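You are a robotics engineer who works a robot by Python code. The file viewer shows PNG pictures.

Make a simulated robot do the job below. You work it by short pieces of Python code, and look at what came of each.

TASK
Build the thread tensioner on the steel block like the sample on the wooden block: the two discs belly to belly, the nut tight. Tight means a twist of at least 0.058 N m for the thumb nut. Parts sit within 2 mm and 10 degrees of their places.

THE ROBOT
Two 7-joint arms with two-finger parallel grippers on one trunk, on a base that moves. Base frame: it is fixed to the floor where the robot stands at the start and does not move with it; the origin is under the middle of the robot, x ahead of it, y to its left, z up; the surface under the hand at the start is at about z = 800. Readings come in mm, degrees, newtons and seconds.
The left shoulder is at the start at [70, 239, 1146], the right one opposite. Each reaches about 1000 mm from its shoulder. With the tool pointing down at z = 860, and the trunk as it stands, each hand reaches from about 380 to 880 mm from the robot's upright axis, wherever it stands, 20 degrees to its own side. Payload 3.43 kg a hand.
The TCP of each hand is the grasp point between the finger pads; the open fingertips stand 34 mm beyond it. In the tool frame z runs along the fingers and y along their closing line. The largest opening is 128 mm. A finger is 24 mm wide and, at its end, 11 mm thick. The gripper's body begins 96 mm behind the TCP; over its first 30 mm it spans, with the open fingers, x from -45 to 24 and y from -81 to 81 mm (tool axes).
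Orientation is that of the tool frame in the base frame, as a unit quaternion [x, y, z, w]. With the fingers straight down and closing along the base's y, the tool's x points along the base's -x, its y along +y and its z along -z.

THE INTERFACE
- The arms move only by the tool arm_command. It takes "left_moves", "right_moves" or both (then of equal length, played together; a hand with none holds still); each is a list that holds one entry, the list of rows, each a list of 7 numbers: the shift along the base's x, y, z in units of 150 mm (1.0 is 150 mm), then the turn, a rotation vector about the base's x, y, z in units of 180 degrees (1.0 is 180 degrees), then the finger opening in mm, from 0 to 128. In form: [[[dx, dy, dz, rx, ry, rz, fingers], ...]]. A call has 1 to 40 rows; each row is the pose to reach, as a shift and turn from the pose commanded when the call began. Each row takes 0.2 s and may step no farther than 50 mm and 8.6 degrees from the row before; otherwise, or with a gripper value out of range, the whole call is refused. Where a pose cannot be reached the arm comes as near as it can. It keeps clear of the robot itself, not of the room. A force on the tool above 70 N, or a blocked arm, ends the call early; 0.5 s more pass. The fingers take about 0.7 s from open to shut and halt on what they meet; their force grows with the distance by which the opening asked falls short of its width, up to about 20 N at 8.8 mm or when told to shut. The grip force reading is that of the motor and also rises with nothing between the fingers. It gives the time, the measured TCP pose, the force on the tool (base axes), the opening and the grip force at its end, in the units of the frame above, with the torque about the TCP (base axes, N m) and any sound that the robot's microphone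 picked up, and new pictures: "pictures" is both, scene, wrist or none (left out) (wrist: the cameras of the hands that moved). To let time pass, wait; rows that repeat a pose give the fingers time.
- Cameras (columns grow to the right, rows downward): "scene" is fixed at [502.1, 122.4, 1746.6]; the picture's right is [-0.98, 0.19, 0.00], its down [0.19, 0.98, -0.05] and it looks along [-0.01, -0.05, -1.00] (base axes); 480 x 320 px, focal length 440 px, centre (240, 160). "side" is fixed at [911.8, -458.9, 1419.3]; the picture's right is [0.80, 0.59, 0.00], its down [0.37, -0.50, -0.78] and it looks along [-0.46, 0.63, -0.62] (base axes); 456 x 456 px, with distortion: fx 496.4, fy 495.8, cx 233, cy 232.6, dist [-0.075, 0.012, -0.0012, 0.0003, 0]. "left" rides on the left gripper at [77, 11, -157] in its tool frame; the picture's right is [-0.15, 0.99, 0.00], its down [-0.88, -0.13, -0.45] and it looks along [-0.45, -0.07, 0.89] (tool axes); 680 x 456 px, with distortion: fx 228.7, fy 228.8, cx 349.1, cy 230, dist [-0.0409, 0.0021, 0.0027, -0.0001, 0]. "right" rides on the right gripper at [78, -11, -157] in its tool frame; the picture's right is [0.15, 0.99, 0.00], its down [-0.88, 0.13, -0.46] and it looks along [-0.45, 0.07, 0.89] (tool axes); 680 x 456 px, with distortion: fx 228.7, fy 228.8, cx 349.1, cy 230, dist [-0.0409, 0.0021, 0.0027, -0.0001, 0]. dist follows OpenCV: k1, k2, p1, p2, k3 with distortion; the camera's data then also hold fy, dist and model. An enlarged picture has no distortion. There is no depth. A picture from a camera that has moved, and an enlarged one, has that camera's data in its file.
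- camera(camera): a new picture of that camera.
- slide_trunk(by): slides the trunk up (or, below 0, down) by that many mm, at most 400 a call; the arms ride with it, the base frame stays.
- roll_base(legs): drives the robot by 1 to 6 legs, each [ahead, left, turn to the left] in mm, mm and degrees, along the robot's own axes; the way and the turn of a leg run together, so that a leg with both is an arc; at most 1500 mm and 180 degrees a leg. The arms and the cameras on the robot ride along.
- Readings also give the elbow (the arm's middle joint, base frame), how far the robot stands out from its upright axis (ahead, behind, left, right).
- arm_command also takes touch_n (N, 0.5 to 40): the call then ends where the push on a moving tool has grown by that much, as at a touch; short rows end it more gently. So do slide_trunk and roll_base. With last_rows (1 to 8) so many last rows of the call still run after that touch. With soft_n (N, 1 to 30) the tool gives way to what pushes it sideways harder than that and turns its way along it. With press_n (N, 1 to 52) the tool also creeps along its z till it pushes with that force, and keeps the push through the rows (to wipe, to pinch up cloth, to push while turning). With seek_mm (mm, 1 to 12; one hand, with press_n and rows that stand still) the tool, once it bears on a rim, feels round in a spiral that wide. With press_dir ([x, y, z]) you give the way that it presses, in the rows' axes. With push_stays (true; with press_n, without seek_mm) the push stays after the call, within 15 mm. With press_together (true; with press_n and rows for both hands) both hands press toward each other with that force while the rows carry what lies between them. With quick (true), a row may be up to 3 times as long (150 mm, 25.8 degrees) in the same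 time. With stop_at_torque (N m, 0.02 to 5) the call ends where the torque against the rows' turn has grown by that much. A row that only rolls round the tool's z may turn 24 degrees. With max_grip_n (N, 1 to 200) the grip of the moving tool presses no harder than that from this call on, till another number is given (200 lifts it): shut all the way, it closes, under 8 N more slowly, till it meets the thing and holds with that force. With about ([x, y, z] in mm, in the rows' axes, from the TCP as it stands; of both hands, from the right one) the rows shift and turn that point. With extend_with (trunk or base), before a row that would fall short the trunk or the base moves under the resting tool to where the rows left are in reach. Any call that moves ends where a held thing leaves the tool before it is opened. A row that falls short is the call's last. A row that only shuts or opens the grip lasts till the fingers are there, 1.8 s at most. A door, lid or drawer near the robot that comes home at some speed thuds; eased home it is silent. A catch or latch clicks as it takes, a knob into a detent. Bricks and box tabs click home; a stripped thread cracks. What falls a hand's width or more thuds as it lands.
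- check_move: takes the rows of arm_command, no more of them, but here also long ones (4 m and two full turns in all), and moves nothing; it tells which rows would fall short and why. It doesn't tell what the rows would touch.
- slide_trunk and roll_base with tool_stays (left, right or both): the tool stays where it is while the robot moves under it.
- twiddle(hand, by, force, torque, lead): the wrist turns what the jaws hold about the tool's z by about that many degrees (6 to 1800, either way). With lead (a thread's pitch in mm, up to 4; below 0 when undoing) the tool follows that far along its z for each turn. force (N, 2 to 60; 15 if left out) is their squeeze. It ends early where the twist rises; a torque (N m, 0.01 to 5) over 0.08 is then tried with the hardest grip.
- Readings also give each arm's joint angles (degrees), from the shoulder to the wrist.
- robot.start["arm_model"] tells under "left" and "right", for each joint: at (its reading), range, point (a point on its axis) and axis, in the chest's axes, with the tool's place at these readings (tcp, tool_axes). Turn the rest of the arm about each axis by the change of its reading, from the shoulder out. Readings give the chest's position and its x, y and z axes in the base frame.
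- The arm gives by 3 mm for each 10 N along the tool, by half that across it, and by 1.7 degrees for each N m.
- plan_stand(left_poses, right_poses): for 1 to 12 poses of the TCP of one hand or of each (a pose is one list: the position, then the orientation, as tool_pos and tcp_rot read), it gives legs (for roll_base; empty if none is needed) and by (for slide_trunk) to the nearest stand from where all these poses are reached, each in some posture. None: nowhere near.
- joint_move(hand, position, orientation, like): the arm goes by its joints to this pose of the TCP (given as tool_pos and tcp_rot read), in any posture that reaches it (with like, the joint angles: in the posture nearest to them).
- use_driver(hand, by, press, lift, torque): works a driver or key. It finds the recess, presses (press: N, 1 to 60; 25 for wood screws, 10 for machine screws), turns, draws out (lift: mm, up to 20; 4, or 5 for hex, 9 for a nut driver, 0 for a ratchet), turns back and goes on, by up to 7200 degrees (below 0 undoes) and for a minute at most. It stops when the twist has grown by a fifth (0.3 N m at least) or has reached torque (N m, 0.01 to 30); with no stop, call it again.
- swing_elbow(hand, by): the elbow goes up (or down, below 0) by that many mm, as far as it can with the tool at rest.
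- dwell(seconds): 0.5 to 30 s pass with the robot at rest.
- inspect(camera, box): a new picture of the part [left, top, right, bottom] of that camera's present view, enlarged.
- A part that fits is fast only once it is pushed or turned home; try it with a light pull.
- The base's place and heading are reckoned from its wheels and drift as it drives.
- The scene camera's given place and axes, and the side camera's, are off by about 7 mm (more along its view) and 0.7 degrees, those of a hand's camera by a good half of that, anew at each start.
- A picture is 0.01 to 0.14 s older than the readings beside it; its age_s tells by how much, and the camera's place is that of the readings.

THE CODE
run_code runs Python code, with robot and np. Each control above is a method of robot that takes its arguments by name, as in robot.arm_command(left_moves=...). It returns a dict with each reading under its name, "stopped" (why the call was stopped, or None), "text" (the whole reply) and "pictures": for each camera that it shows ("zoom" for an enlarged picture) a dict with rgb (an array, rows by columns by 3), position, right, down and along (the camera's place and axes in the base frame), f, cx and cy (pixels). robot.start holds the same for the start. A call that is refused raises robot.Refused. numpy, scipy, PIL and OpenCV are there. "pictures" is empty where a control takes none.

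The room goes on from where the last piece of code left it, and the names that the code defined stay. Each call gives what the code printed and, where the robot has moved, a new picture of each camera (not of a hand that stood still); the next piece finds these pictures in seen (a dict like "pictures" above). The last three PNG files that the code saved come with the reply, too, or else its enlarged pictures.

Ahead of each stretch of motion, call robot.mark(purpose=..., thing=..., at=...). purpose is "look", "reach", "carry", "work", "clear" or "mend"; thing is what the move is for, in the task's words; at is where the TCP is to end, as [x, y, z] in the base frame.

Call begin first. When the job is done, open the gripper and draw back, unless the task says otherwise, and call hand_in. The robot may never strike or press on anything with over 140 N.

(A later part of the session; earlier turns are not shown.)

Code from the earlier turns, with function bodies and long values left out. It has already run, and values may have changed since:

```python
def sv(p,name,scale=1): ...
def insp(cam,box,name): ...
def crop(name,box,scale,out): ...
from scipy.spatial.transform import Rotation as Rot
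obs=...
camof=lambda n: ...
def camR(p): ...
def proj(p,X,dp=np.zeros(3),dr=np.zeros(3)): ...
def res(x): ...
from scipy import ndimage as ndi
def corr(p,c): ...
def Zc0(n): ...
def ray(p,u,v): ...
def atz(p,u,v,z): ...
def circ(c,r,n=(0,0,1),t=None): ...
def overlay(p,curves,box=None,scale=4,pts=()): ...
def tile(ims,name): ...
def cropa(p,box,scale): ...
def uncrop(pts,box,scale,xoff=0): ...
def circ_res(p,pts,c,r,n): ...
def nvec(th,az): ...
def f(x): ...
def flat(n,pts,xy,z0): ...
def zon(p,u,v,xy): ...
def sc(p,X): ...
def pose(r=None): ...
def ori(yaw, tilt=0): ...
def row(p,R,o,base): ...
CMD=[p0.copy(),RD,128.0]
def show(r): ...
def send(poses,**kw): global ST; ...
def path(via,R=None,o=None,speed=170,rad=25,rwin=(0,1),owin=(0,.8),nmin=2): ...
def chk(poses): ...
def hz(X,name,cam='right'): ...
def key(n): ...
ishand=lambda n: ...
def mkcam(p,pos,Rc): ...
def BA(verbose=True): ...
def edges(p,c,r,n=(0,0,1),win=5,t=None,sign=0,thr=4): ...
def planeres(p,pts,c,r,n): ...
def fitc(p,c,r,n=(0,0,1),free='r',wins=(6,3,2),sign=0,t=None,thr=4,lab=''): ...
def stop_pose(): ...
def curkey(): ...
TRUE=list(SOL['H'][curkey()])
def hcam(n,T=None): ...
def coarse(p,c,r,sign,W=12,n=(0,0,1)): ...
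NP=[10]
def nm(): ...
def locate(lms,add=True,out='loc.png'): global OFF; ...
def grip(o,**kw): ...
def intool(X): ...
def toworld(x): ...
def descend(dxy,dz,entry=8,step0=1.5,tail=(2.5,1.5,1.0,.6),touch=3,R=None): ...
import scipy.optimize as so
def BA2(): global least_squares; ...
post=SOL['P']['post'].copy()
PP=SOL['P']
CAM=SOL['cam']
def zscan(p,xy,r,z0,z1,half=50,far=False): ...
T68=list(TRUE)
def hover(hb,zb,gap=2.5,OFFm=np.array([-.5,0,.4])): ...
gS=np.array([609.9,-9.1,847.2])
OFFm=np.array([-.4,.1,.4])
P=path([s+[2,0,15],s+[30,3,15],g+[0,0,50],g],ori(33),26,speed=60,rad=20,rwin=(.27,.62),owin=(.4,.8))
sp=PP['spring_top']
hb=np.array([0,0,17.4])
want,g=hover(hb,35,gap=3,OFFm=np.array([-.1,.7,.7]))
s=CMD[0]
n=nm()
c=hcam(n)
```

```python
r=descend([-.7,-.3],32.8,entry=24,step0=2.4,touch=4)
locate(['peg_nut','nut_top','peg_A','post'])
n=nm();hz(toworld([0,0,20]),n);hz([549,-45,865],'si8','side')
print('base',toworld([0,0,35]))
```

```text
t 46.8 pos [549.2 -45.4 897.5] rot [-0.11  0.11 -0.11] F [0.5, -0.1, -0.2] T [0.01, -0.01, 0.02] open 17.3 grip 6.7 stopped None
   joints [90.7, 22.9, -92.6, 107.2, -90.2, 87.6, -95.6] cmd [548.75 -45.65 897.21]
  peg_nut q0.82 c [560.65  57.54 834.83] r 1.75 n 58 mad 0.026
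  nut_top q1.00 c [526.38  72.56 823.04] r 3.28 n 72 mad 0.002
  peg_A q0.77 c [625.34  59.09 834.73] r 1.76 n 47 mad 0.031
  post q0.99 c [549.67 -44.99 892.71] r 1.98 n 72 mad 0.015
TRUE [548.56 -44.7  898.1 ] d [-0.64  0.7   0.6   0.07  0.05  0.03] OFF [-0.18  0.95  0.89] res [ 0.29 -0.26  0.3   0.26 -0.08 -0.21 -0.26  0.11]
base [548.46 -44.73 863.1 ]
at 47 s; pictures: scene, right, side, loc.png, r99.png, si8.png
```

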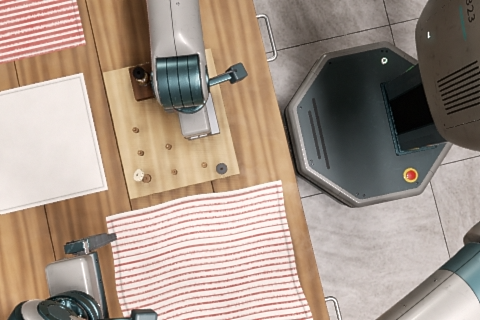

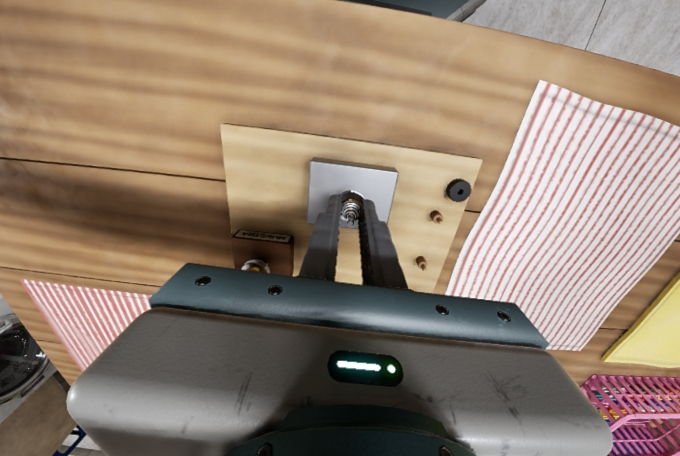

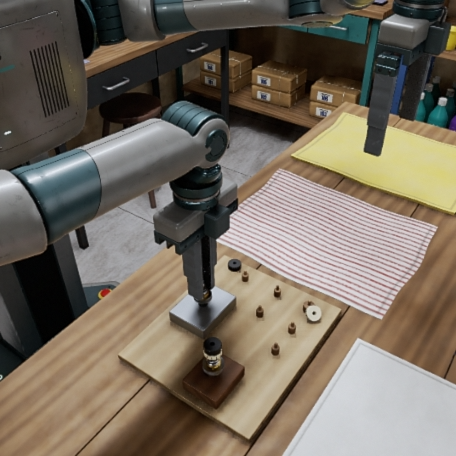

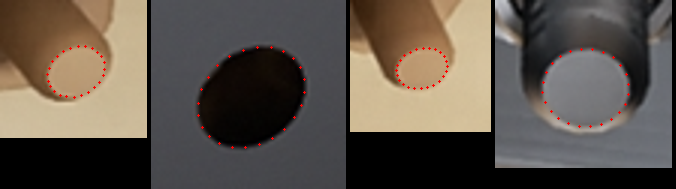

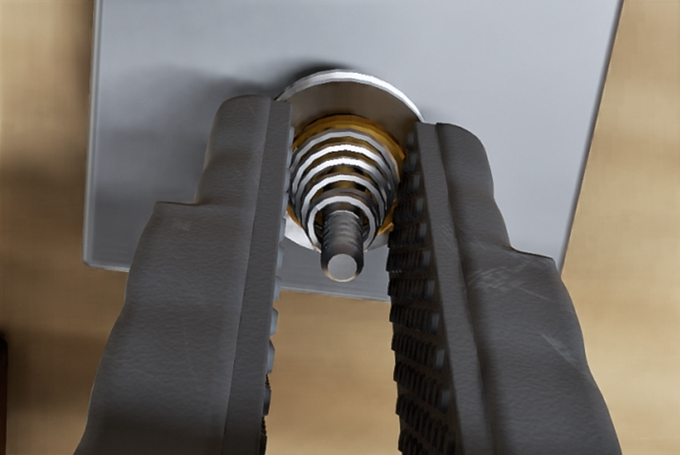

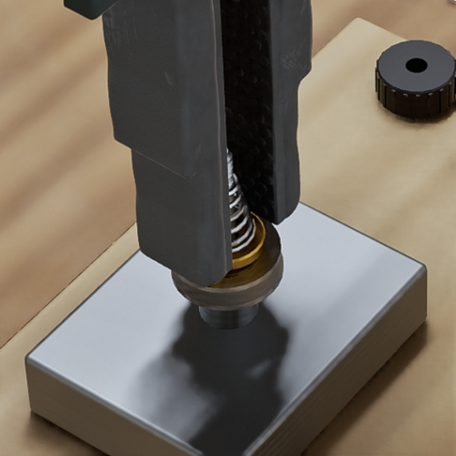

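```python
V=[hcam('r68',T68),CAM('r10'),CAM('si3'),CAM('sc2'),CAM('l1')]
def fit3d(V,c,n,rs,wins=(3,2,1.5),fixr=False,thr=3):
    c=np.array(c,float);n=np.array(n,float);rs=np.array(rs,float)
    for w in wins:
        E=[(v,i,edges(v,c,r,n,w,thr=thr)) for v in V for i,r in enumerate(rs)];E=[e for e in E if len(e[2])]
        a=np.cross(n,[0,1,0]);a/=np.linalg.norm(a);b=np.cross(n,a)
        def g(x):
            m=n+x[3]*a+x[4]*b;return c+x[:3],m/np.linalg.norm(m),rs+x[5:]
        def f(x):
            cc,m,rr=g(x);return np.r_[np.concatenate([planeres(v,e,cc,rr[i],m) for v,i,e in E]),x[5:]*(100 if fixr else 1e-3)]
        s=so.least_squares(f,np.zeros(5+len(rs)),loss='soft_l1',f_scale=.08);c,n,rs=g(s.x)
    print('c',c,'tilt %.1f az %.1f'%(np.degrees(np.arccos(n[2])),np.degrees(np.arctan2(n[1],n[0]))),'r',rs,'mad',np.median(np.abs(s.fun)));return c,n,rs
dc,dn,drs=fit3d(V,PP['dial_face'],nvec(np.radians(42.2),np.radians(-35)),[3.4,11.9])
tile([overlay(v,[circ(dc,drs[0],dn)[::3],circ(dc,drs[1],dn)[::2],circ(dc-6.5*dn,12.5,dn)[::2]],scale=s_) for v,s_ in zip(V[:3],(3,4,4))],'c1.png')
dm=dc-3.5*dn;print(dm)
yawD=np.degrees(np.arctan2(dn[1],dn[0]));tD=np.degrees(np.arccos(dn[2]))
for tl in (0,15,21,26,30,35):
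    Rg=ori(yawD,tl);pg=dm-Rg.apply([0,0,27.5]);Rp=ori(0,tl-tD);pp=np.r_[post[:2],900]-Rp.apply([0,0,27.5])
    print(tl,end=' ');chk([(CMD[0]+[30,0,20],ori(0),38),(pg+[0,0,40],Rg,38),(pg,Rg,38),(pg+[0,0,50],Rg,38),(pp+[0,0,20],Rp,38),(pp-[0,0,17],Rp,38)])
```

```text
c [700.56  49.94 825.4 ] tilt 43.5 az -34.0 r [ 3.37 12.14] mad 0.108902986007414
[698.56  51.29 822.86]
0 every row is in reach
15 every row is in reach
21 every row is in reach
26 every row is in reach
30 right hand would fall short: row 3 (row 3: the arm is stretched; short by 28.0 mm and 0.0 degrees; another posture of the arm reaches the last pose; with extend_with the robot looks for a place from which the rows are in reach)
35 right hand would fall short: row 2, 3, 4 (row 2: the arm is stretched; short by 13.0 mm and 4.0 degrees; another posture of the arm reaches the last pose; with extend_with the robot looks for a place from which the rows are in reach)
at 47 s; pictures: scene, side, c1.png
```

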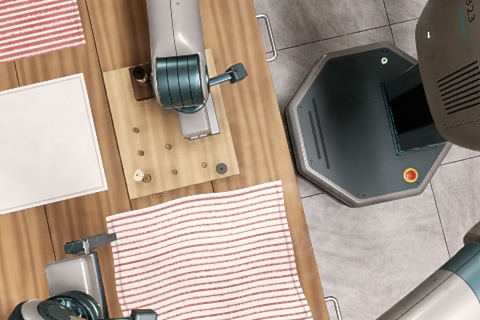

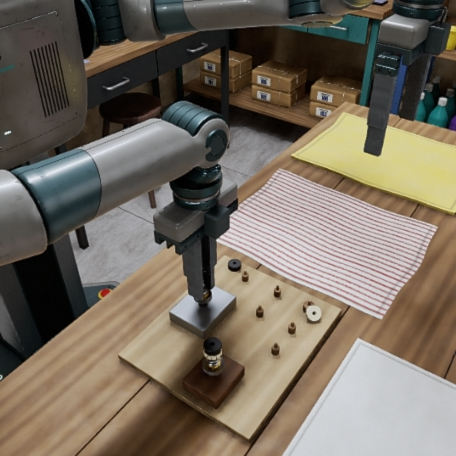

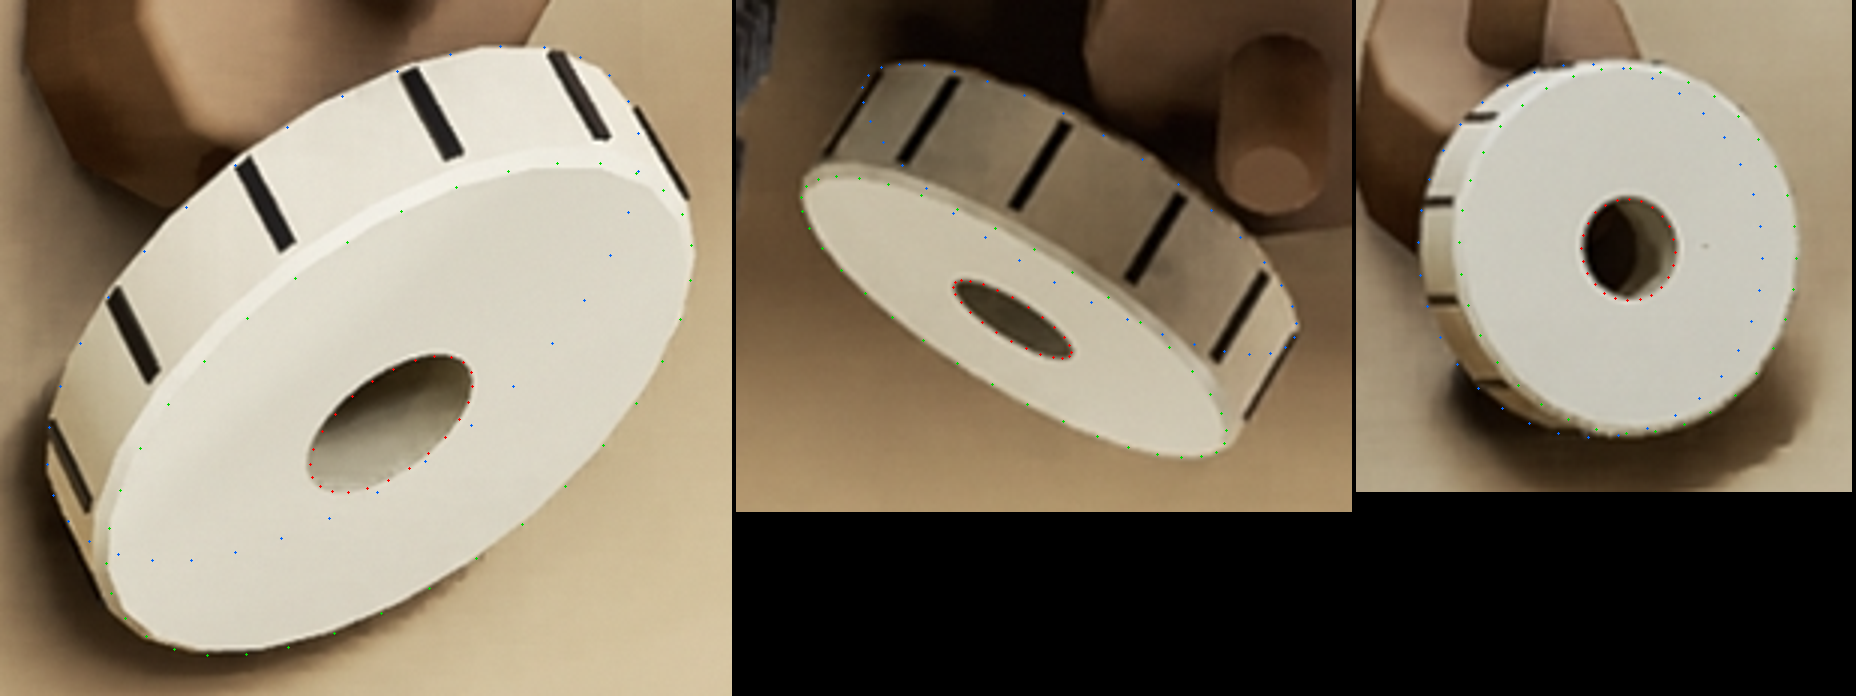

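```python
robot.mark(purpose='clear',thing='spring',at=[575,-43,910])
r=grip(37)
Rg=ori(yawD,18);gD=dm-Rg.apply([0,0,28.5]);OFFm=np.array([-.4,.5,.4]);g=gD-OFFm;s=CMD[0]
P=path([s+[2,0,12],s+[34,3,12],g+Rg.apply([0,0,-46]),g],Rg,37,speed=100,rad=20,rwin=(.17,.8))
chk(P)
robot.mark(purpose='reach',thing='dial',at=gD.tolist())
r=send(P);OFF=OFFm
locate(['peg_A','peg_nut','nut_top','peg_washer','peg_spring','peg_B','post','sample_top','peg_dial'])
n=nm();hz(dm,n);c=hcam(n)
print(intool(dm),TRUE[1].inv().apply(dn))
tile([overlay(c,[circ(dc,drs[0],dn)[::3],circ(dc,drs[1],dn)[::2],circ(dc-6.5*dn,12.5,dn)[::2]],scale=4)],'c1.png')
```

```text
t 47.5 pos [548.6 -44.5 898. ] rot [-0.11  0.23 -0.11] F [0.2, -0.2, -0.3] T [-0.01, -0.01, 0.02] open 37.2 grip 0.0 stopped None
   joints [90.7, 22.9, -92.7, 107.1, -90.2, 87.6, -95.6] cmd [548.75 -45.65 897.21]
every row is in reach
t 50.9 pos [705.5  45.6 850.2] rot [  4.9   17.39 -33.62] F [1.0, 0.7, -0.3] T [0.03, -0.01, 0.02] open 37.2 grip 0.2 stopped None
   joints [84.8, -0.6, -89.9, 43.1, -76.5, 90.3, -102.9] cmd [706.26  45.87 849.56]
  peg_A q1.00 c [624.23  59.63 834.73] r 1.82 n 72 mad 0.011
  peg_nut q0.91 c [559.32  58.15 834.83] r 1.78 n 66 mad 0.028
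  nut_top q1.00 c [525.07  73.3  823.04] r 3.31 n 72 mad 0.012
  peg_washer q1.00 c [686.56 -44.15 834.8 ] r 1.79 n 72 mad 0.015
  peg_spring q1.00 c [625.46   4.6  834.85] r 1.82 n 72 mad 0.012
  peg_B q1.00 c [685.44   5.88 834.76] r 1.81 n 69 mad 0.014
  post q0.74 c [550.35 -43.87 892.71] r 2.02 n 35 mad 0.054
  sample_top q0.73 c [ 643.51 -140.75  898.94] r 3.34 n 72 mad 0.009
  peg_dial q1.00 c [684.2   60.9  834.89] r 1.82 n 72 mad 0.002
TRUE [706.06  46.11 849.16] d [ 0.56  0.51 -1.04  0.04  0.18  0.02] OFF [-0.21  0.25 -0.41] res [  0.15   0.5    0.07   1.    -0.21   1.59   0.51   0.31  -0.21   0.59   0.26  -0.55 -34.29 -24.42   2.32  -0.49   0.21   0.13]
[ 0.55  0.33 27.82] [-0.43 -0.01 -0.9 ]
at 51 s; pictures: scene, right, side, loc.png, r109.png, c1.png
```

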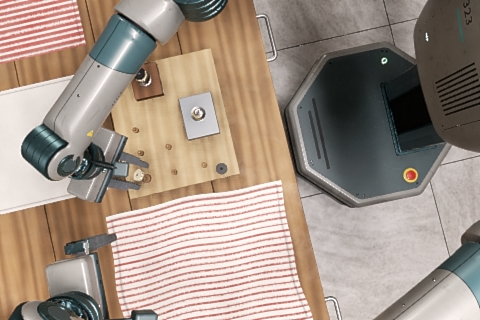

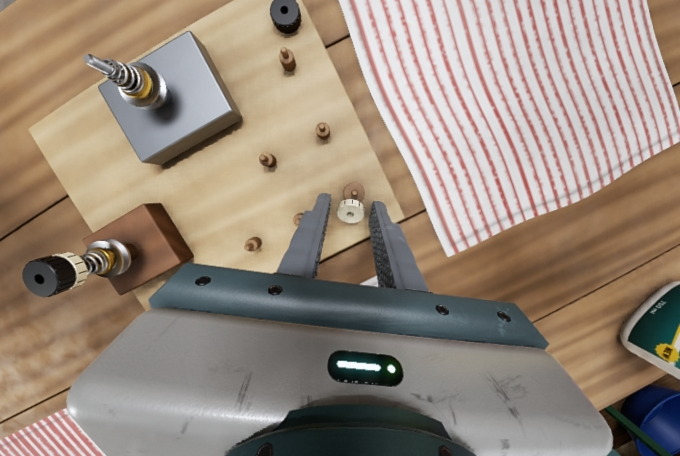

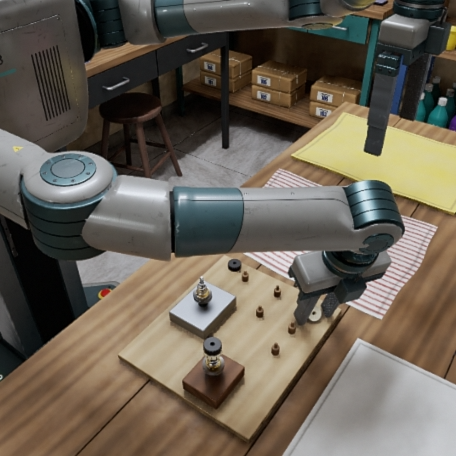

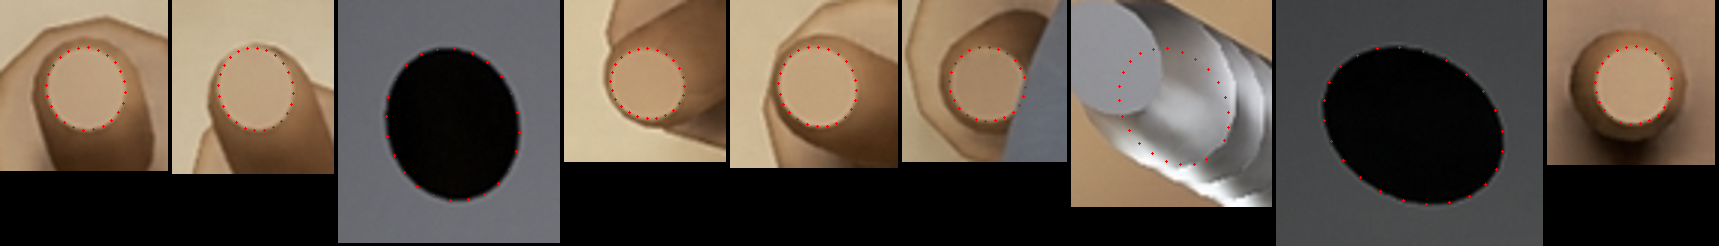

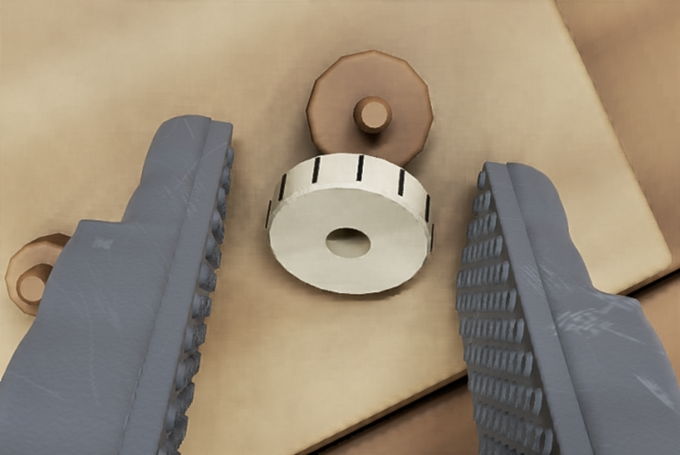

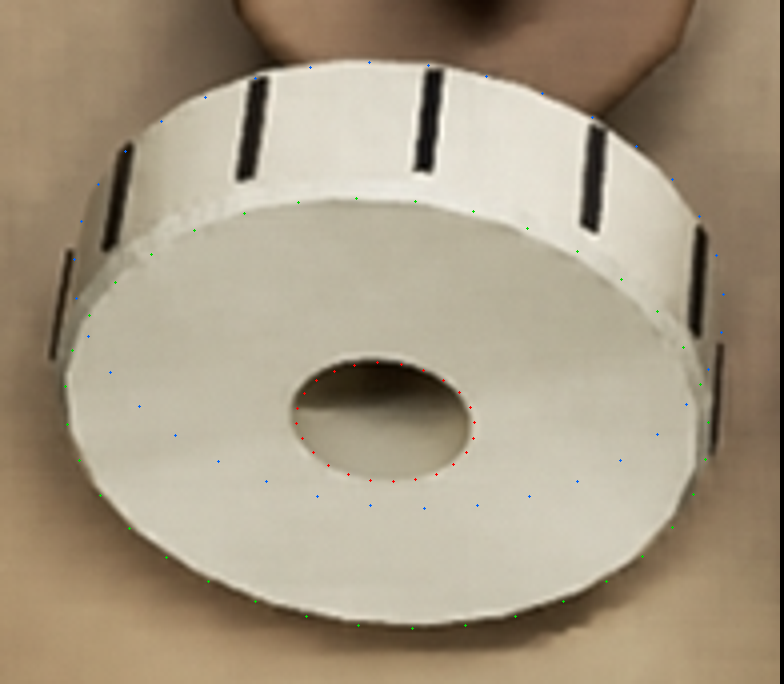

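```python
pre=fit3d([c],dc,dn,[3.4,12.0],fixr=True,wins=(2,1.5,1.5))
r=grip(0,max_grip_n=12)
locate(['peg_A','peg_nut','nut_top','peg_washer','peg_spring','sample_top','peg_dial'])
n=nm();hz(dm,n);c=hcam(n);hz(dm,'si10','side');hz(dm,'sc10','scene')
d1=fit3d([c],dc,dn,[3.4,12.0],fixr=True,wins=(5,3,1.5))
d2=fit3d([c,CAM('si10'),CAM('sc10')],d1[0],d1[1],[3.4,12.0],fixr=True,wins=(2,1.5))
for d in(d1,d2):print(intool(d[0]),np.degrees(np.arcsin(TRUE[1].inv().apply(d[1])[:2])))
tile([overlay(v,[circ(d2[0],3.4,d2[1])[::3],circ(d2[0],12,d2[1])[::2],circ(d2[0]-6.5*d2[1],12.5,d2[1])[::2]],scale=4) for v in (c,CAM('si10'),CAM('sc10'))],'c1.png')
```

```text
c [700.53  49.8  824.27] tilt 43.4 az -35.5 r [ 3.4 12. ] mad 0.025240440791539864
t 52.1 pos [705.4  45.4 849.9] rot [  5.02  17.63 -33.5 ] F [0.6, -0.1, 0.3] T [-0.01, 0.04, 0.01] open 23.1 grip 11.7 stopped None
   joints [84.7, -0.6, -89.8, 42.9, -76.4, 90.4, -103.1] cmd [706.26  45.87 849.56]
  peg_A q1.00 c [624.53  59.63 834.73] r 1.82 n 72 mad 0.002
  peg_nut q0.88 c [559.67  58.07 834.83] r 1.78 n 66 mad 0.020
  nut_top q1.00 c [525.42  73.14 823.04] r 3.31 n 72 mad 0.002
  peg_washer q1.00 c [686.89 -43.89 834.8 ] r 1.79 n 72 mad 0.017
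  peg_spring q1.00 c [625.82   4.71 834.85] r 1.82 n 72 mad 0.011
  sample_top q1.00 c [ 644.19 -140.21  898.94] r 3.33 n 72 mad 0.009
  peg_dial q1.00 c [684.47  61.   834.89] r 1.82 n 72 mad 0.002
TRUE [705.83  45.77 849.05] d [ 0.43  0.37 -0.85  0.07  0.04 -0.04] OFF [-0.44 -0.09 -0.51] res [ 0.34  0.38  0.27  0.13 -0.05 -0.46  0.46  0.09 -0.47  0.5   0.01 -0.22 -0.46 -0.39]
c [700.06  49.2  824.23] tilt 42.1 az -37.5 r [ 3.4 12. ] mad 0.038419539567730476
c [700.    49.15 825.32] tilt 42.4 az -37.3 r [ 3.4 12. ] mad 0.07104374645037681
[-1.36 -0.24 25.68] [-23.91  -2.69]
[-1.   -0.32 24.65] [-24.22  -2.61]
at 52 s; pictures: scene, right, side, si10.png, sc10.png, c1.png
```

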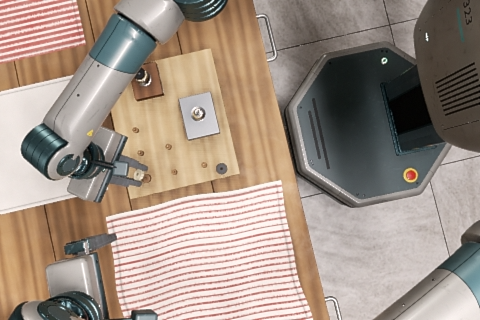

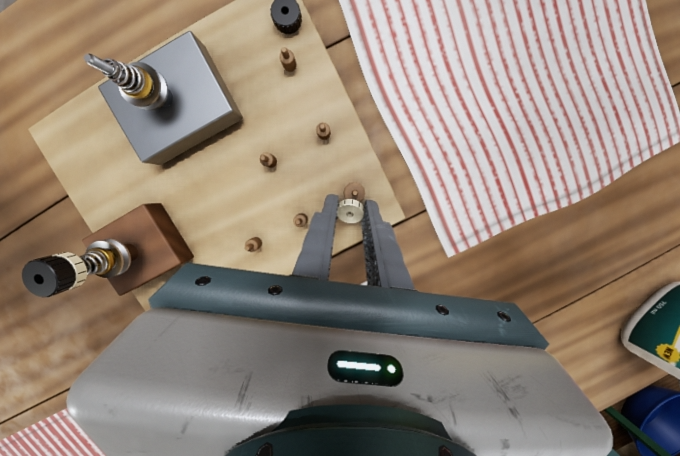

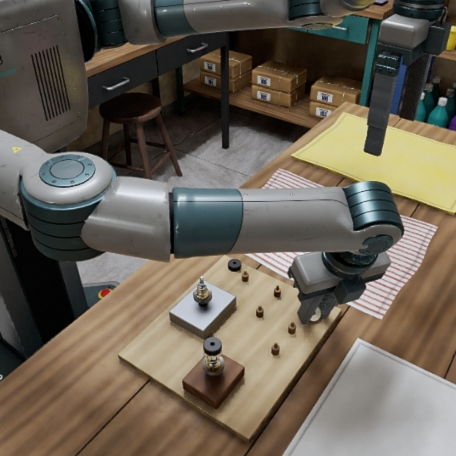

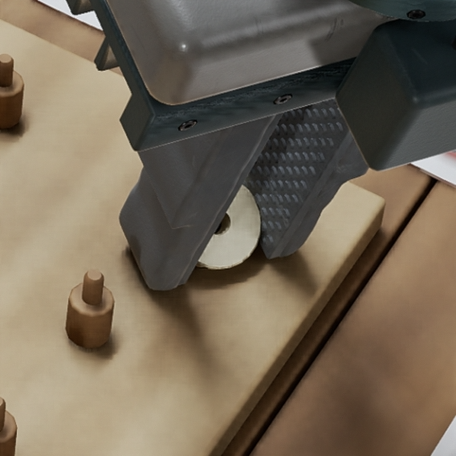

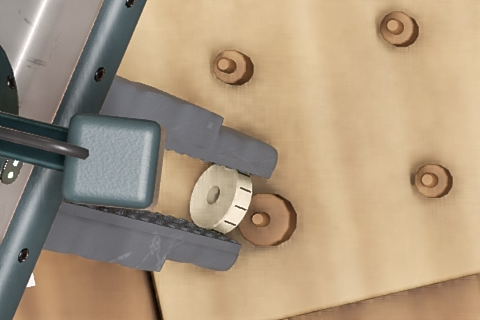

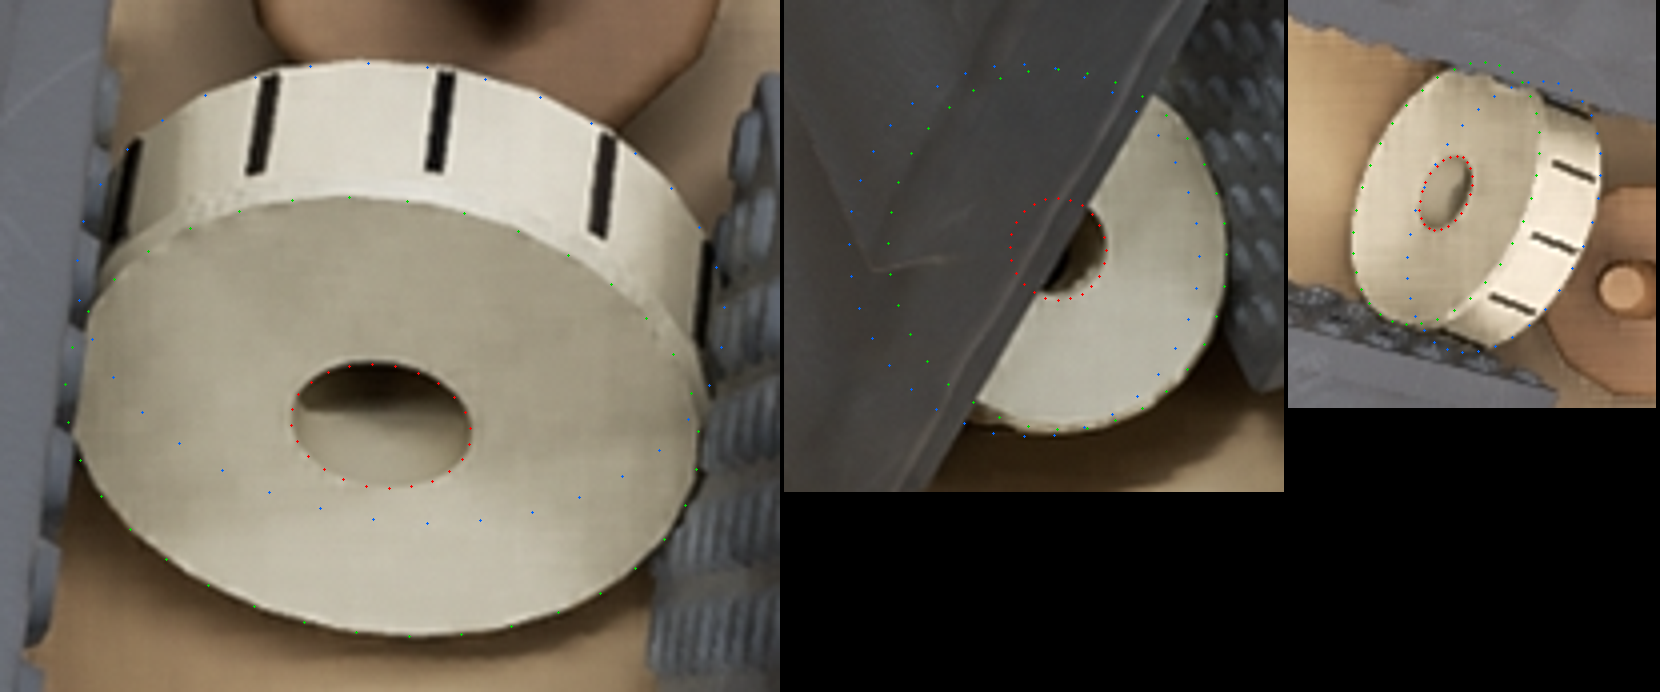

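```python
dT=intool(d2[0]);nT=TRUE[1].inv().apply(d2[1])
def level(R,nT):
    v=R.apply(nT);ax=np.cross(v,[0,0,1]);return Rot.from_rotvec(ax/np.linalg.norm(ax)*np.arccos(v[2]))*R
Rp=level(ori(-25,-24.2),nT)
want=post+[0,0,3+7]-Rp.apply(dT);OFFm=np.array([0,.4,.5]);g=want-OFFm;s=CMD[0]
P=path([s+[4,-3,42],[625,2,940],g+[0,0,20],g],Rp,speed=110,rad=25,rwin=(.15,.85));chk(P)
robot.mark(purpose='carry',thing='dial',at=(want-[0,0,14.8]).tolist())
r=send(P);OFF=OFFm
locate(['peg_nut','nut_top','peg_A','peg_spring','peg_B','peg_dial','peg_washer','sample_top'])
n=nm();hz(toworld(dT),n);c=hcam(n);hz(post,'si11','side');cs=CAM('si11')
d3=fit3d([c,cs],toworld(dT),TRUE[1].apply(nT),[3.4,12.0],fixr=True,wins=(3,2,1.5))
print(intool(d3[0]),dT,'bottom',d3[0]-7*d3[1],'post',post)
tile([overlay(v,[circ(d3[0],3.4,d3[1])[::3],circ(d3[0],12,d3[1])[::2],circ(d3[0]-6.5*d3[1],12.5,d3[1])[::2],circ(post,2)[::4],circ(post-[0,0,8],3)[::4],circ(post-[0,0,35],15)[::2]],scale=3) for v in (c,cs)],'c1.png')
```

```text
every row is in reach
t 55.7 pos [540.4 -36.  925.2] rot [ -7.91 -23.16 -24.2 ] F [0.0, 0.4, 0.0] T [0.01, 0.01, 0.04] open 23.1 grip 11.9 stopped None
   joints [101.2, 14.7, -102.2, 118.1, -102.6, 93.6, -52.2] cmd [539.72 -39.19 924.24]
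  peg_nut q0.81 c [559.82  59.09 834.83] r 1.72 n 26 mad 0.046
  nut_top q1.00 c [525.77  74.21 823.04] r 3.30 n 66 mad 0.009
  peg_A q0.75 c [623.65  60.23 834.73] r 2.02 n 40 mad 0.050
  peg_spring q0.78 c [624.76   5.75 834.85] r 1.89 n 22 mad 0.045
  peg_B q0.64 c [684.89   6.87 834.76] r 1.58 n 19 mad 0.049
  peg_dial q0.56 c [683.33  61.45 834.89] r 1.62 n 15 mad 0.025
  peg_washer q0.17 c [686.35 -42.   834.8 ] r 1.44 n 17 mad 0.030
sample_top failed
TRUE [539.79 -38.45 926.04] d [-0.61 -2.45  0.84 -0.03 -0.07  0.17] OFF [0.06 0.74 1.8 ] res [-0.67 -0.86 -0.38 -0.84  0.57  2.39  0.25  1.98  0.49 -2.08 -0.38  0.37]
c [549.37 -44.43 903.71] tilt 0.8 az 81.2 r [ 3.4 12. ] mad 0.06302681550351874
[-1.05 -0.32 25.  ] [-1.   -0.32 24.65] bottom [549.36 -44.52 896.71] post [549.16 -44.65 892.71]
at 56 s; pictures: scene, right, side, r126.png, si11.png, c1.png
```

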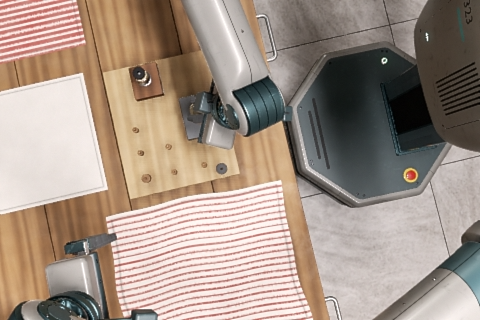

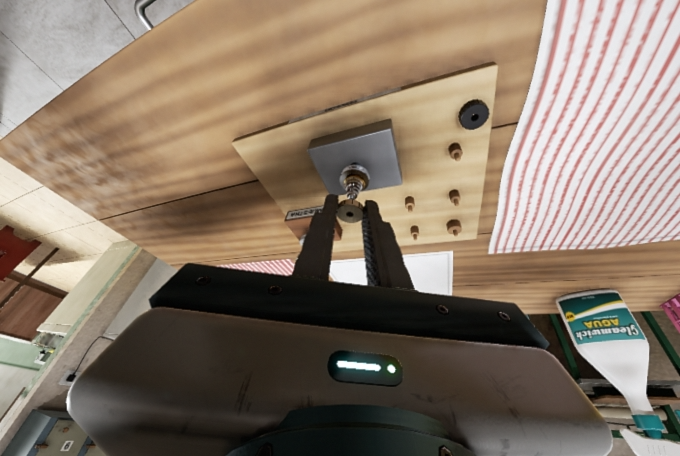

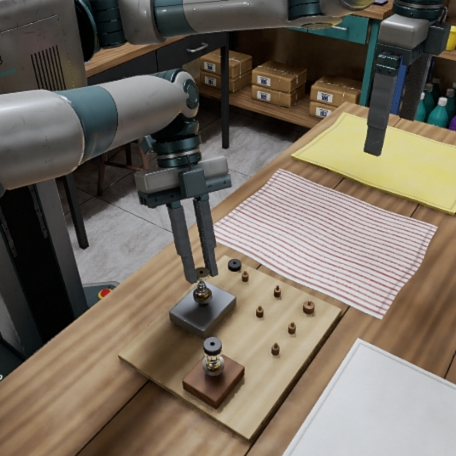

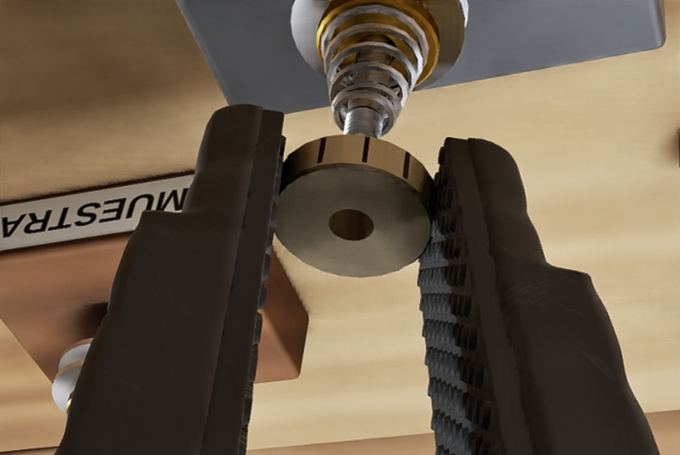

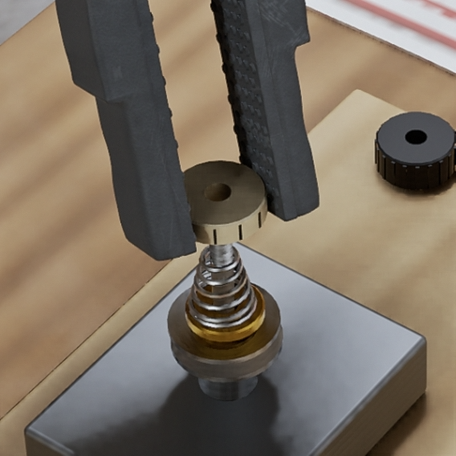

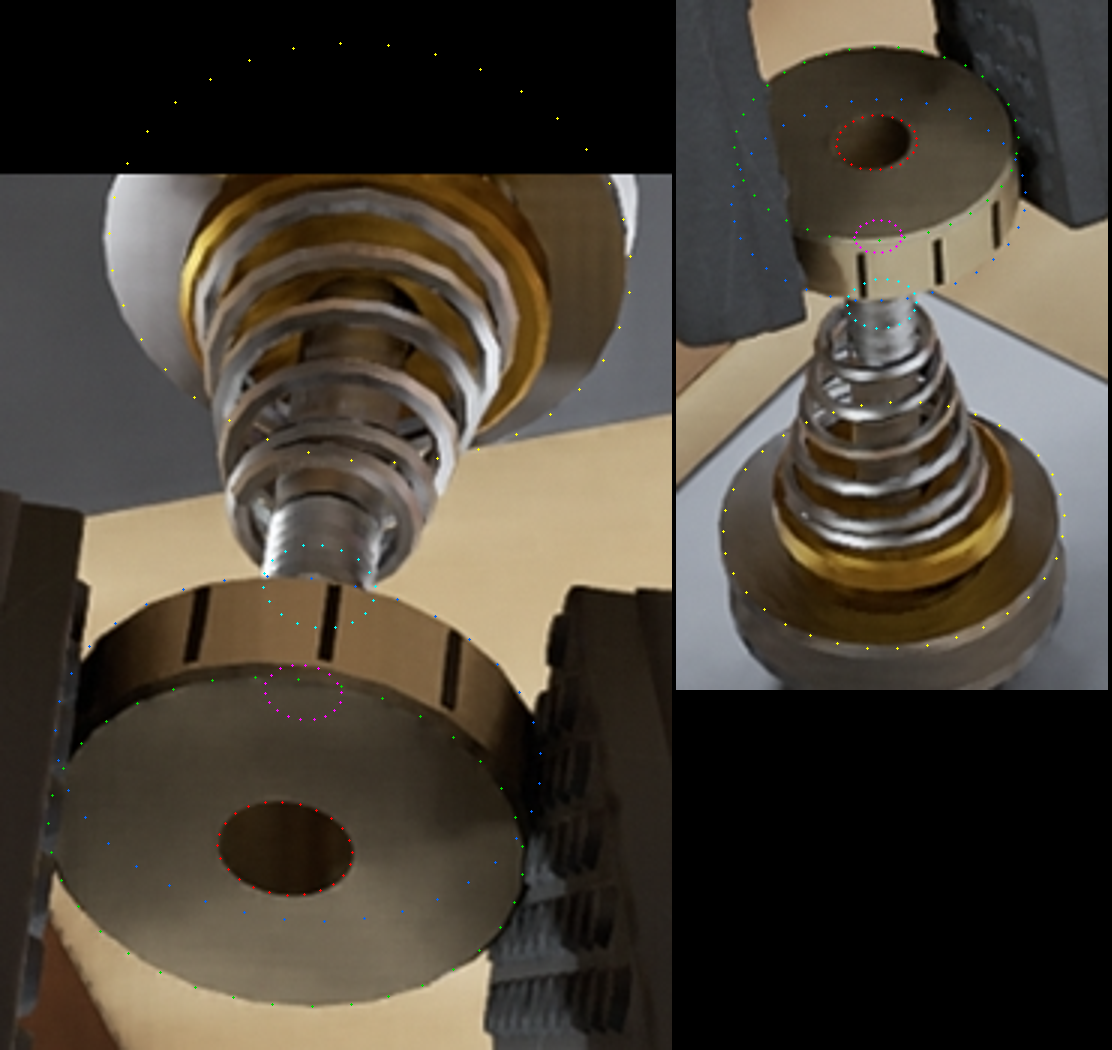

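```python
for l in obs: obs[l]=[o for o in obs[l] if not(ishand(o[0]) and key(o[0])==curkey())]
dT=intool(d3[0]);nT=TRUE[1].inv().apply(d3[1])
r=descend([-.1,0],15.4,entry=10,step0=1.2,tail=(1.2,1.0,.6),touch=5)
locate(['peg_nut','nut_top','post'],add=False)
n=nm();hz(toworld(dT),n);c=hcam(n);hz(post,'si11','side');cs=CAM('si11')
d4=fit3d([c,cs],toworld(dT),TRUE[1].apply(nT),[12.0],fixr=True,wins=(3,2,1.5))
```

```text
t 58.6 pos [539.7 -37.9 911. ] rot [ -7.91 -23.16 -24.2 ] F [0.6, 0.0, -0.7] T [0.02, -0.01, -0.01] open 23.1 grip 11.5 stopped None
   joints [99.8, 14.5, -103.3, 118.2, -104.4, 93.1, -51.6] cmd [539.62 -39.19 908.84]
  peg_nut q0.81 c [560.83  59.09 834.83] r 1.62 n 35 mad 0.072
  nut_top q1.00 c [526.59  74.34 823.04] r 3.34 n 72 mad 0.011
  post q0.90 c [550.52 -44.8  892.71] r 2.01 n 69 mad 0.018
TRUE [539.76 -38.65 909.46] d [ 0.06 -0.75 -1.54 -0.07 -0.03  0.01] OFF [0.13 0.54 0.63] res [-0.1   1.77 -0.47 -1.15  0.45 -0.36]
c [548.88 -44.54 887.56] tilt 0.7 az 77.3 r [12.] mad 0.09752922570077871
at 59 s; pictures: scene, right, side, loc.png, r130.png, si11.png
```

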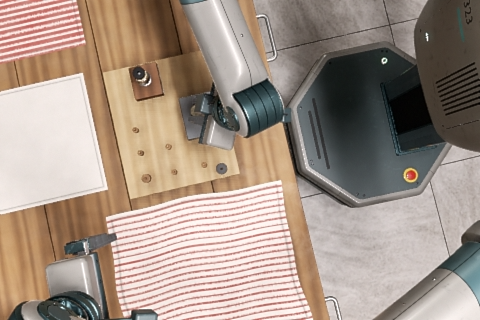

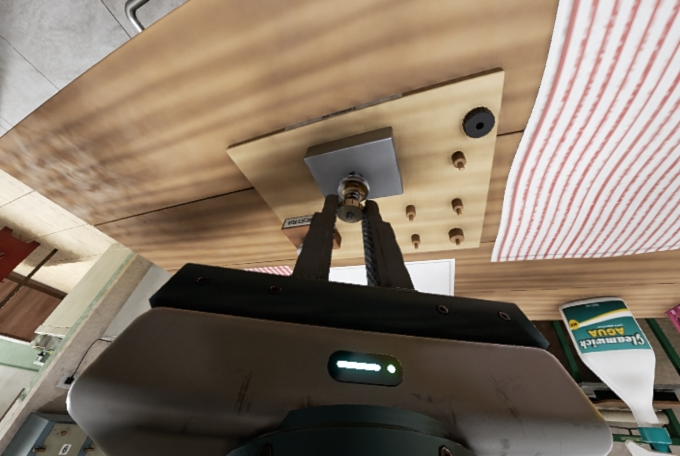

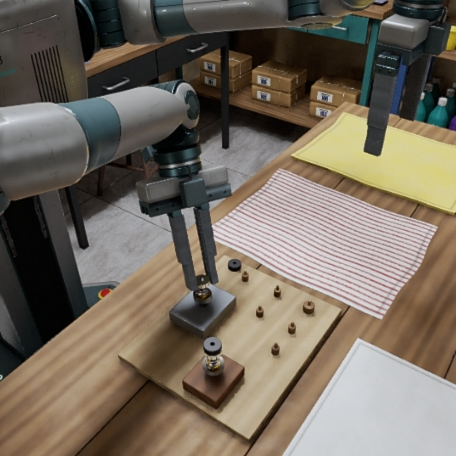

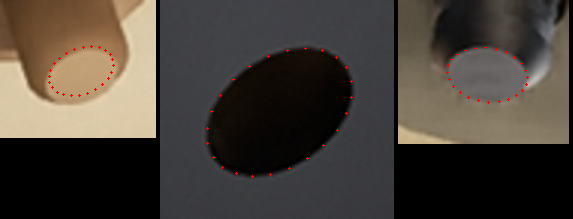

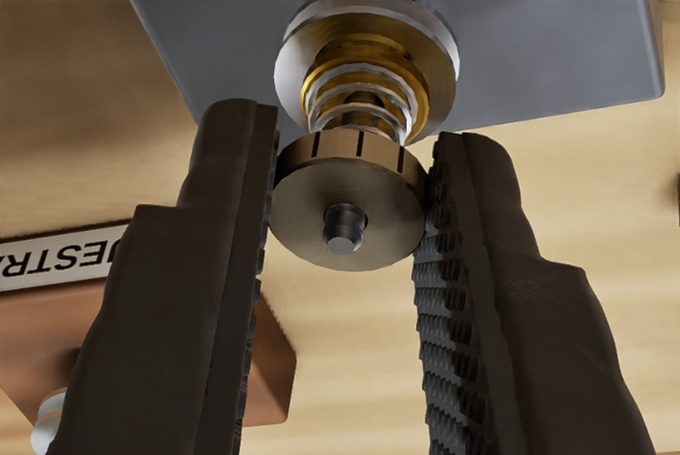

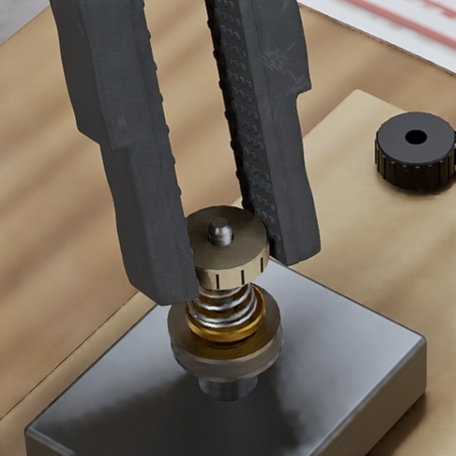

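```python
robot.mark(purpose='clear',thing='dial',at=(CMD[0]+[-8,4,35]).tolist())
r=grip(38)
gN=np.array([525.71,73.27,848.5])+[.15,0,0];OFFm=np.array([-.3,.4,.3]);g=gN-OFFm;s=CMD[0]
P=path([s+[-10,5,42],g+[0,0,65],g],ori(0),38,speed=110,rad=22,rwin=(.2,.8))
chk(P)
robot.mark(purpose='reach',thing='thumb nut',at=gN.tolist())
r=send(P);OFF=OFFm
locate(['peg_A','peg_spring','peg_nut','post','nut_top'])
n='r%d'%NP[0];c=hcam(n);a=fitc(c,PP['nut_top'],3.3,lab='hole',wins=(3,2));print(intool(a[0]))
n=nm();hz(post-[0,0,15],n);hz(post-[0,0,15],'si12','side')
c=hcam(n);cs=CAM('si12')
d5=fit3d([c,cs],np.r_[post[:2],887.9],[0,0,1.],[12.0],fixr=True,wins=(5,3,1.5))
# thread pitch from the earlier close picture
c5=CAM('r11');d=c5['position'][:2]-post[:2];d/=np.linalg.norm(d);zs=np.arange(880,890.5,.05)
for ang in(-50,-30,30,50):
    dd=Rot.from_euler('z',ang,degrees=True).apply(np.r_[d,0])[:2]
    v=ndi.map_coordinates(np.asarray(c5['rgb']).mean(2),proj(c5,np.c_[np.tile(post[:2]+3*dd,(len(zs),1)),zs]).T[::-1],order=1);v-=ndi.gaussian_filter1d(v,15)
    ps=np.arange(.5,1.6,.01);print(ps[np.argmax([abs((v*np.exp(2j*np.pi*zs/q)).sum()) for q in ps])])
```

```text
t 59.1 pos [539.7 -38.2 911. ] rot [ -7.79 -23.02 -24.07] F [0.1, -0.5, 0.7] T [-0.02, -0.03, -0.01] open 38.6 grip 0.1 stopped None
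   joints [99.8, 14.5, -103.3, 118.2, -104.3, 93.1, -51.7] cmd [539.62 -39.19 908.84]
every row is in reach
t 61.8 pos [525.5  73.5 848. ] rot [-0.11  0.   -0.11] F [-0.6, 0.6, 0.1] T [0.01, -0.02, 0.05] open 38.6 grip 0.1 stopped None
   joints [89.4, 7.2, -97.6, 99.0, -92.1, 82.6, -87.9] cmd [526.16  72.87 848.2 ]
  peg_A q0.22 c [621.72  60.16 834.73] r 4.20 n 15 mad 0.045
  peg_spring q0.43 c [623.86   6.37 834.85] r 1.56 n 18 mad 0.071
  peg_nut q0.42 c [558.8   57.34 834.83] r 1.75 n 27 mad 0.070
  post q0.97 c [548.49 -44.67 892.71] r 1.99 n 71 mad 0.010
  nut_top q0.59 c [525.61  72.96 823.04] r 3.22 n 55 mad 0.030
TRUE [525.7   73.71 848.56] d [ 0.2   0.21  0.56 -0.07  0.04  0.1 ] OFF [-0.46  0.84  0.36] res [ 0.03  0.37 -0.   -0.38]
hole c [525.62  73.27 823.04] r 3.32 n 72 mad 0.019
[ 0.07 -0.36 25.52]
c [548.98 -44.69 887.31] tilt 0.1 az 37.0 r [12.] mad 0.05142479146360124
1.0200000000000005
1.0000000000000004
0.9900000000000004
1.0300000000000005
at 62 s; pictures: scene, right, side, loc.png, r136.png, si12.png
```

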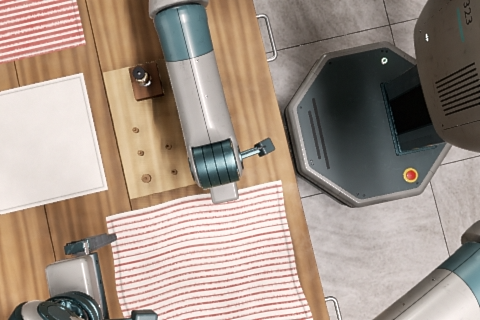

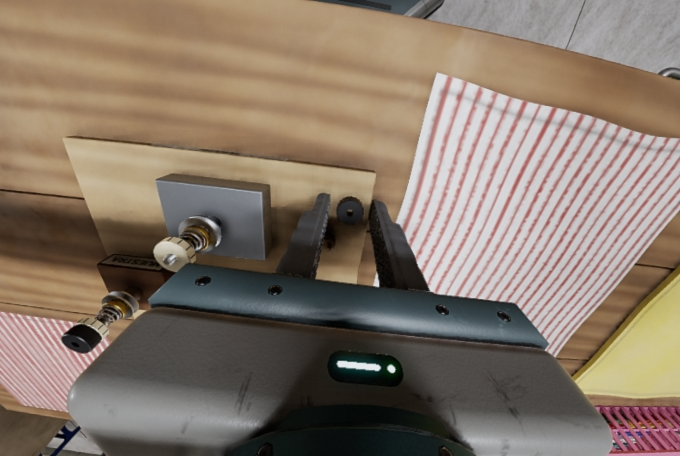

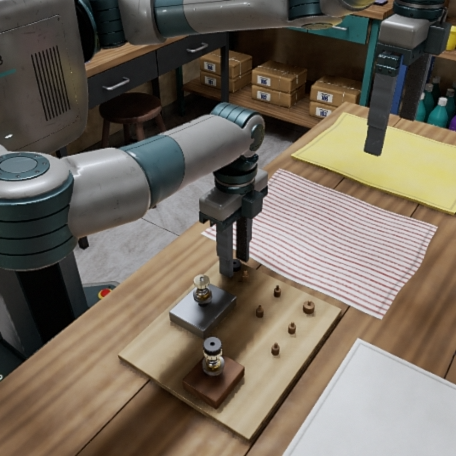

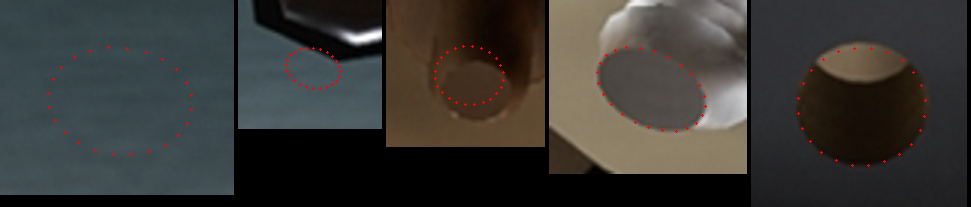

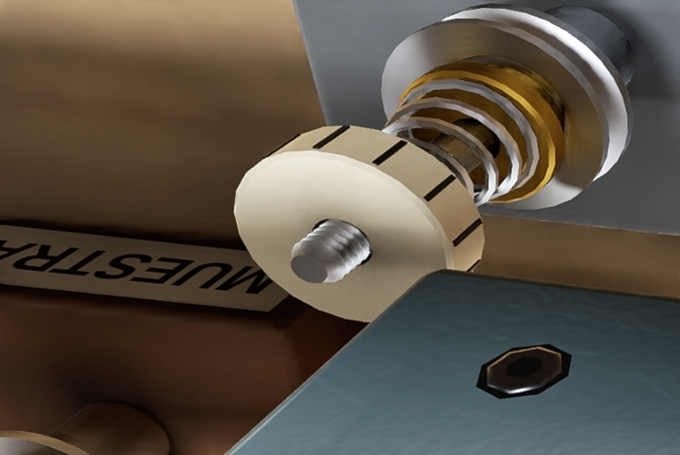

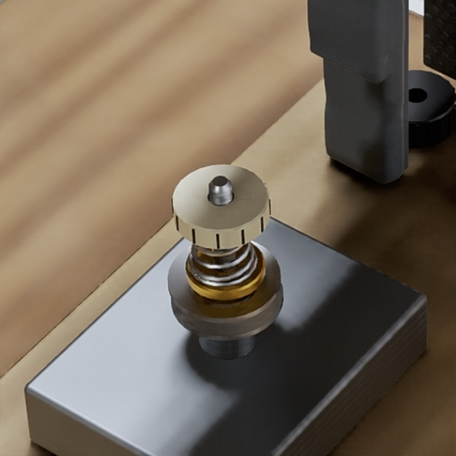

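```python
for l in obs: obs[l]=[o for o in obs[l] if not(ishand(o[0]) and key(o[0])==curkey())]
r=grip(0,max_grip_n=15)
n=nm();hz(toworld([0,0,28]),n);c=hcam(n)
a=fitc(c,coarse(c,toworld([0,-.15,25.5]),3.3,0)[0],3.3,lab='hole',wins=(3,2));hb=intool(a[0]);print(hb)
assert 20<r['right_opening']<26.5
want,g=hover(hb,36.5,gap=2.5,OFFm=np.array([.1,.5,.7]));s=CMD[0]
robot.mark(purpose='carry',thing='thumb nut',at=[float(want[0]),float(want[1]),928.0])
r=send(path([s+[0,0,60],[536,20,948],g+[0,0,17],g],ori(0),speed=100,rad=25))
OFF=want-g
locate(['peg_nut','peg_A','peg_dial','peg_washer','peg_spring'],add=False)
n=nm();hz(toworld([0,0,30]),n);c=hcam(n)
a=fitc(c,toworld(hb),3.3,lab='hole',wins=(3,2));b=fitc(c,d5[0],12,lab='dial',wins=(4,2),t=np.radians(np.linspace(110,250,40)),free='')
print(intool(a[0]),'post',post)
tile([overlay(c,[circ(*a)[::3],circ(d5[0],12)[::2],circ(post,2)[::4],circ(a[0]-[0,0,11],3.3)[::3],circ(post-[0,0,35],15)[::2]],scale=4)],'c1.png')
```

```text
t 62.6 pos [526.   73.3 847.9] rot [-0.23  0.11 -0.11] F [0.2, 0.9, -0.4] T [-0.01, 0.01, 0.04] open 22.9 grip 13.3 stopped None
   joints [89.4, 7.2, -97.6, 98.9, -92.0, 82.7, -88.1] cmd [526.16  72.87 848.2 ]
hole c [525.48  73.47 823.06] r 3.33 n 72 mad 0.021
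[ 0.2  -0.16 25.5 ]
t 65.3 pos [549.3 -45.1 931.2] rot [-0.23  0.11 -0.11] F [0.0, 0.2, -0.5] T [0.02, -0.01, 0.0] open 22.9 grip 13.3 stopped None
   joints [96.1, 22.7, -93.1, 106.9, -85.0, 87.8, -96.1] cmd [549.45 -44.99 931.01]
  peg_nut q0.90 c [560.27  57.72 834.83] r 1.75 n 66 mad 0.047
  peg_A q0.75 c [624.98  59.15 834.73] r 1.73 n 52 mad 0.028
  peg_dial q0.39 c [686.66  63.95 834.89] r 2.40 n 10 mad 0.086
  peg_washer q1.00 c [686.8  -44.25 834.8 ] r 1.64 n 69 mad 0.061
  peg_spring q0.55 c [627.05   4.3  834.85] r 1.94 n 48 mad 0.060
TRUE [549.17 -44.25 931.32] d [-0.13  0.85  0.12 -0.   -0.06  0.05] OFF [-0.28  0.74  0.31] res [-0.19  0.19 -0.4   0.56  0.05  1.55  0.8  -4.91]
hole c [548.97 -44.5  905.82] r 3.35 n 62 mad 0.017
dial c [548.4  -44.5  887.31] r 12.00 n 32 mad 0.052
[ 0.17 -0.15 25.5 ] post [549.16 -44.65 892.71]
at 65 s; pictures: scene, right, side, loc.png, r143.png, c1.png
```

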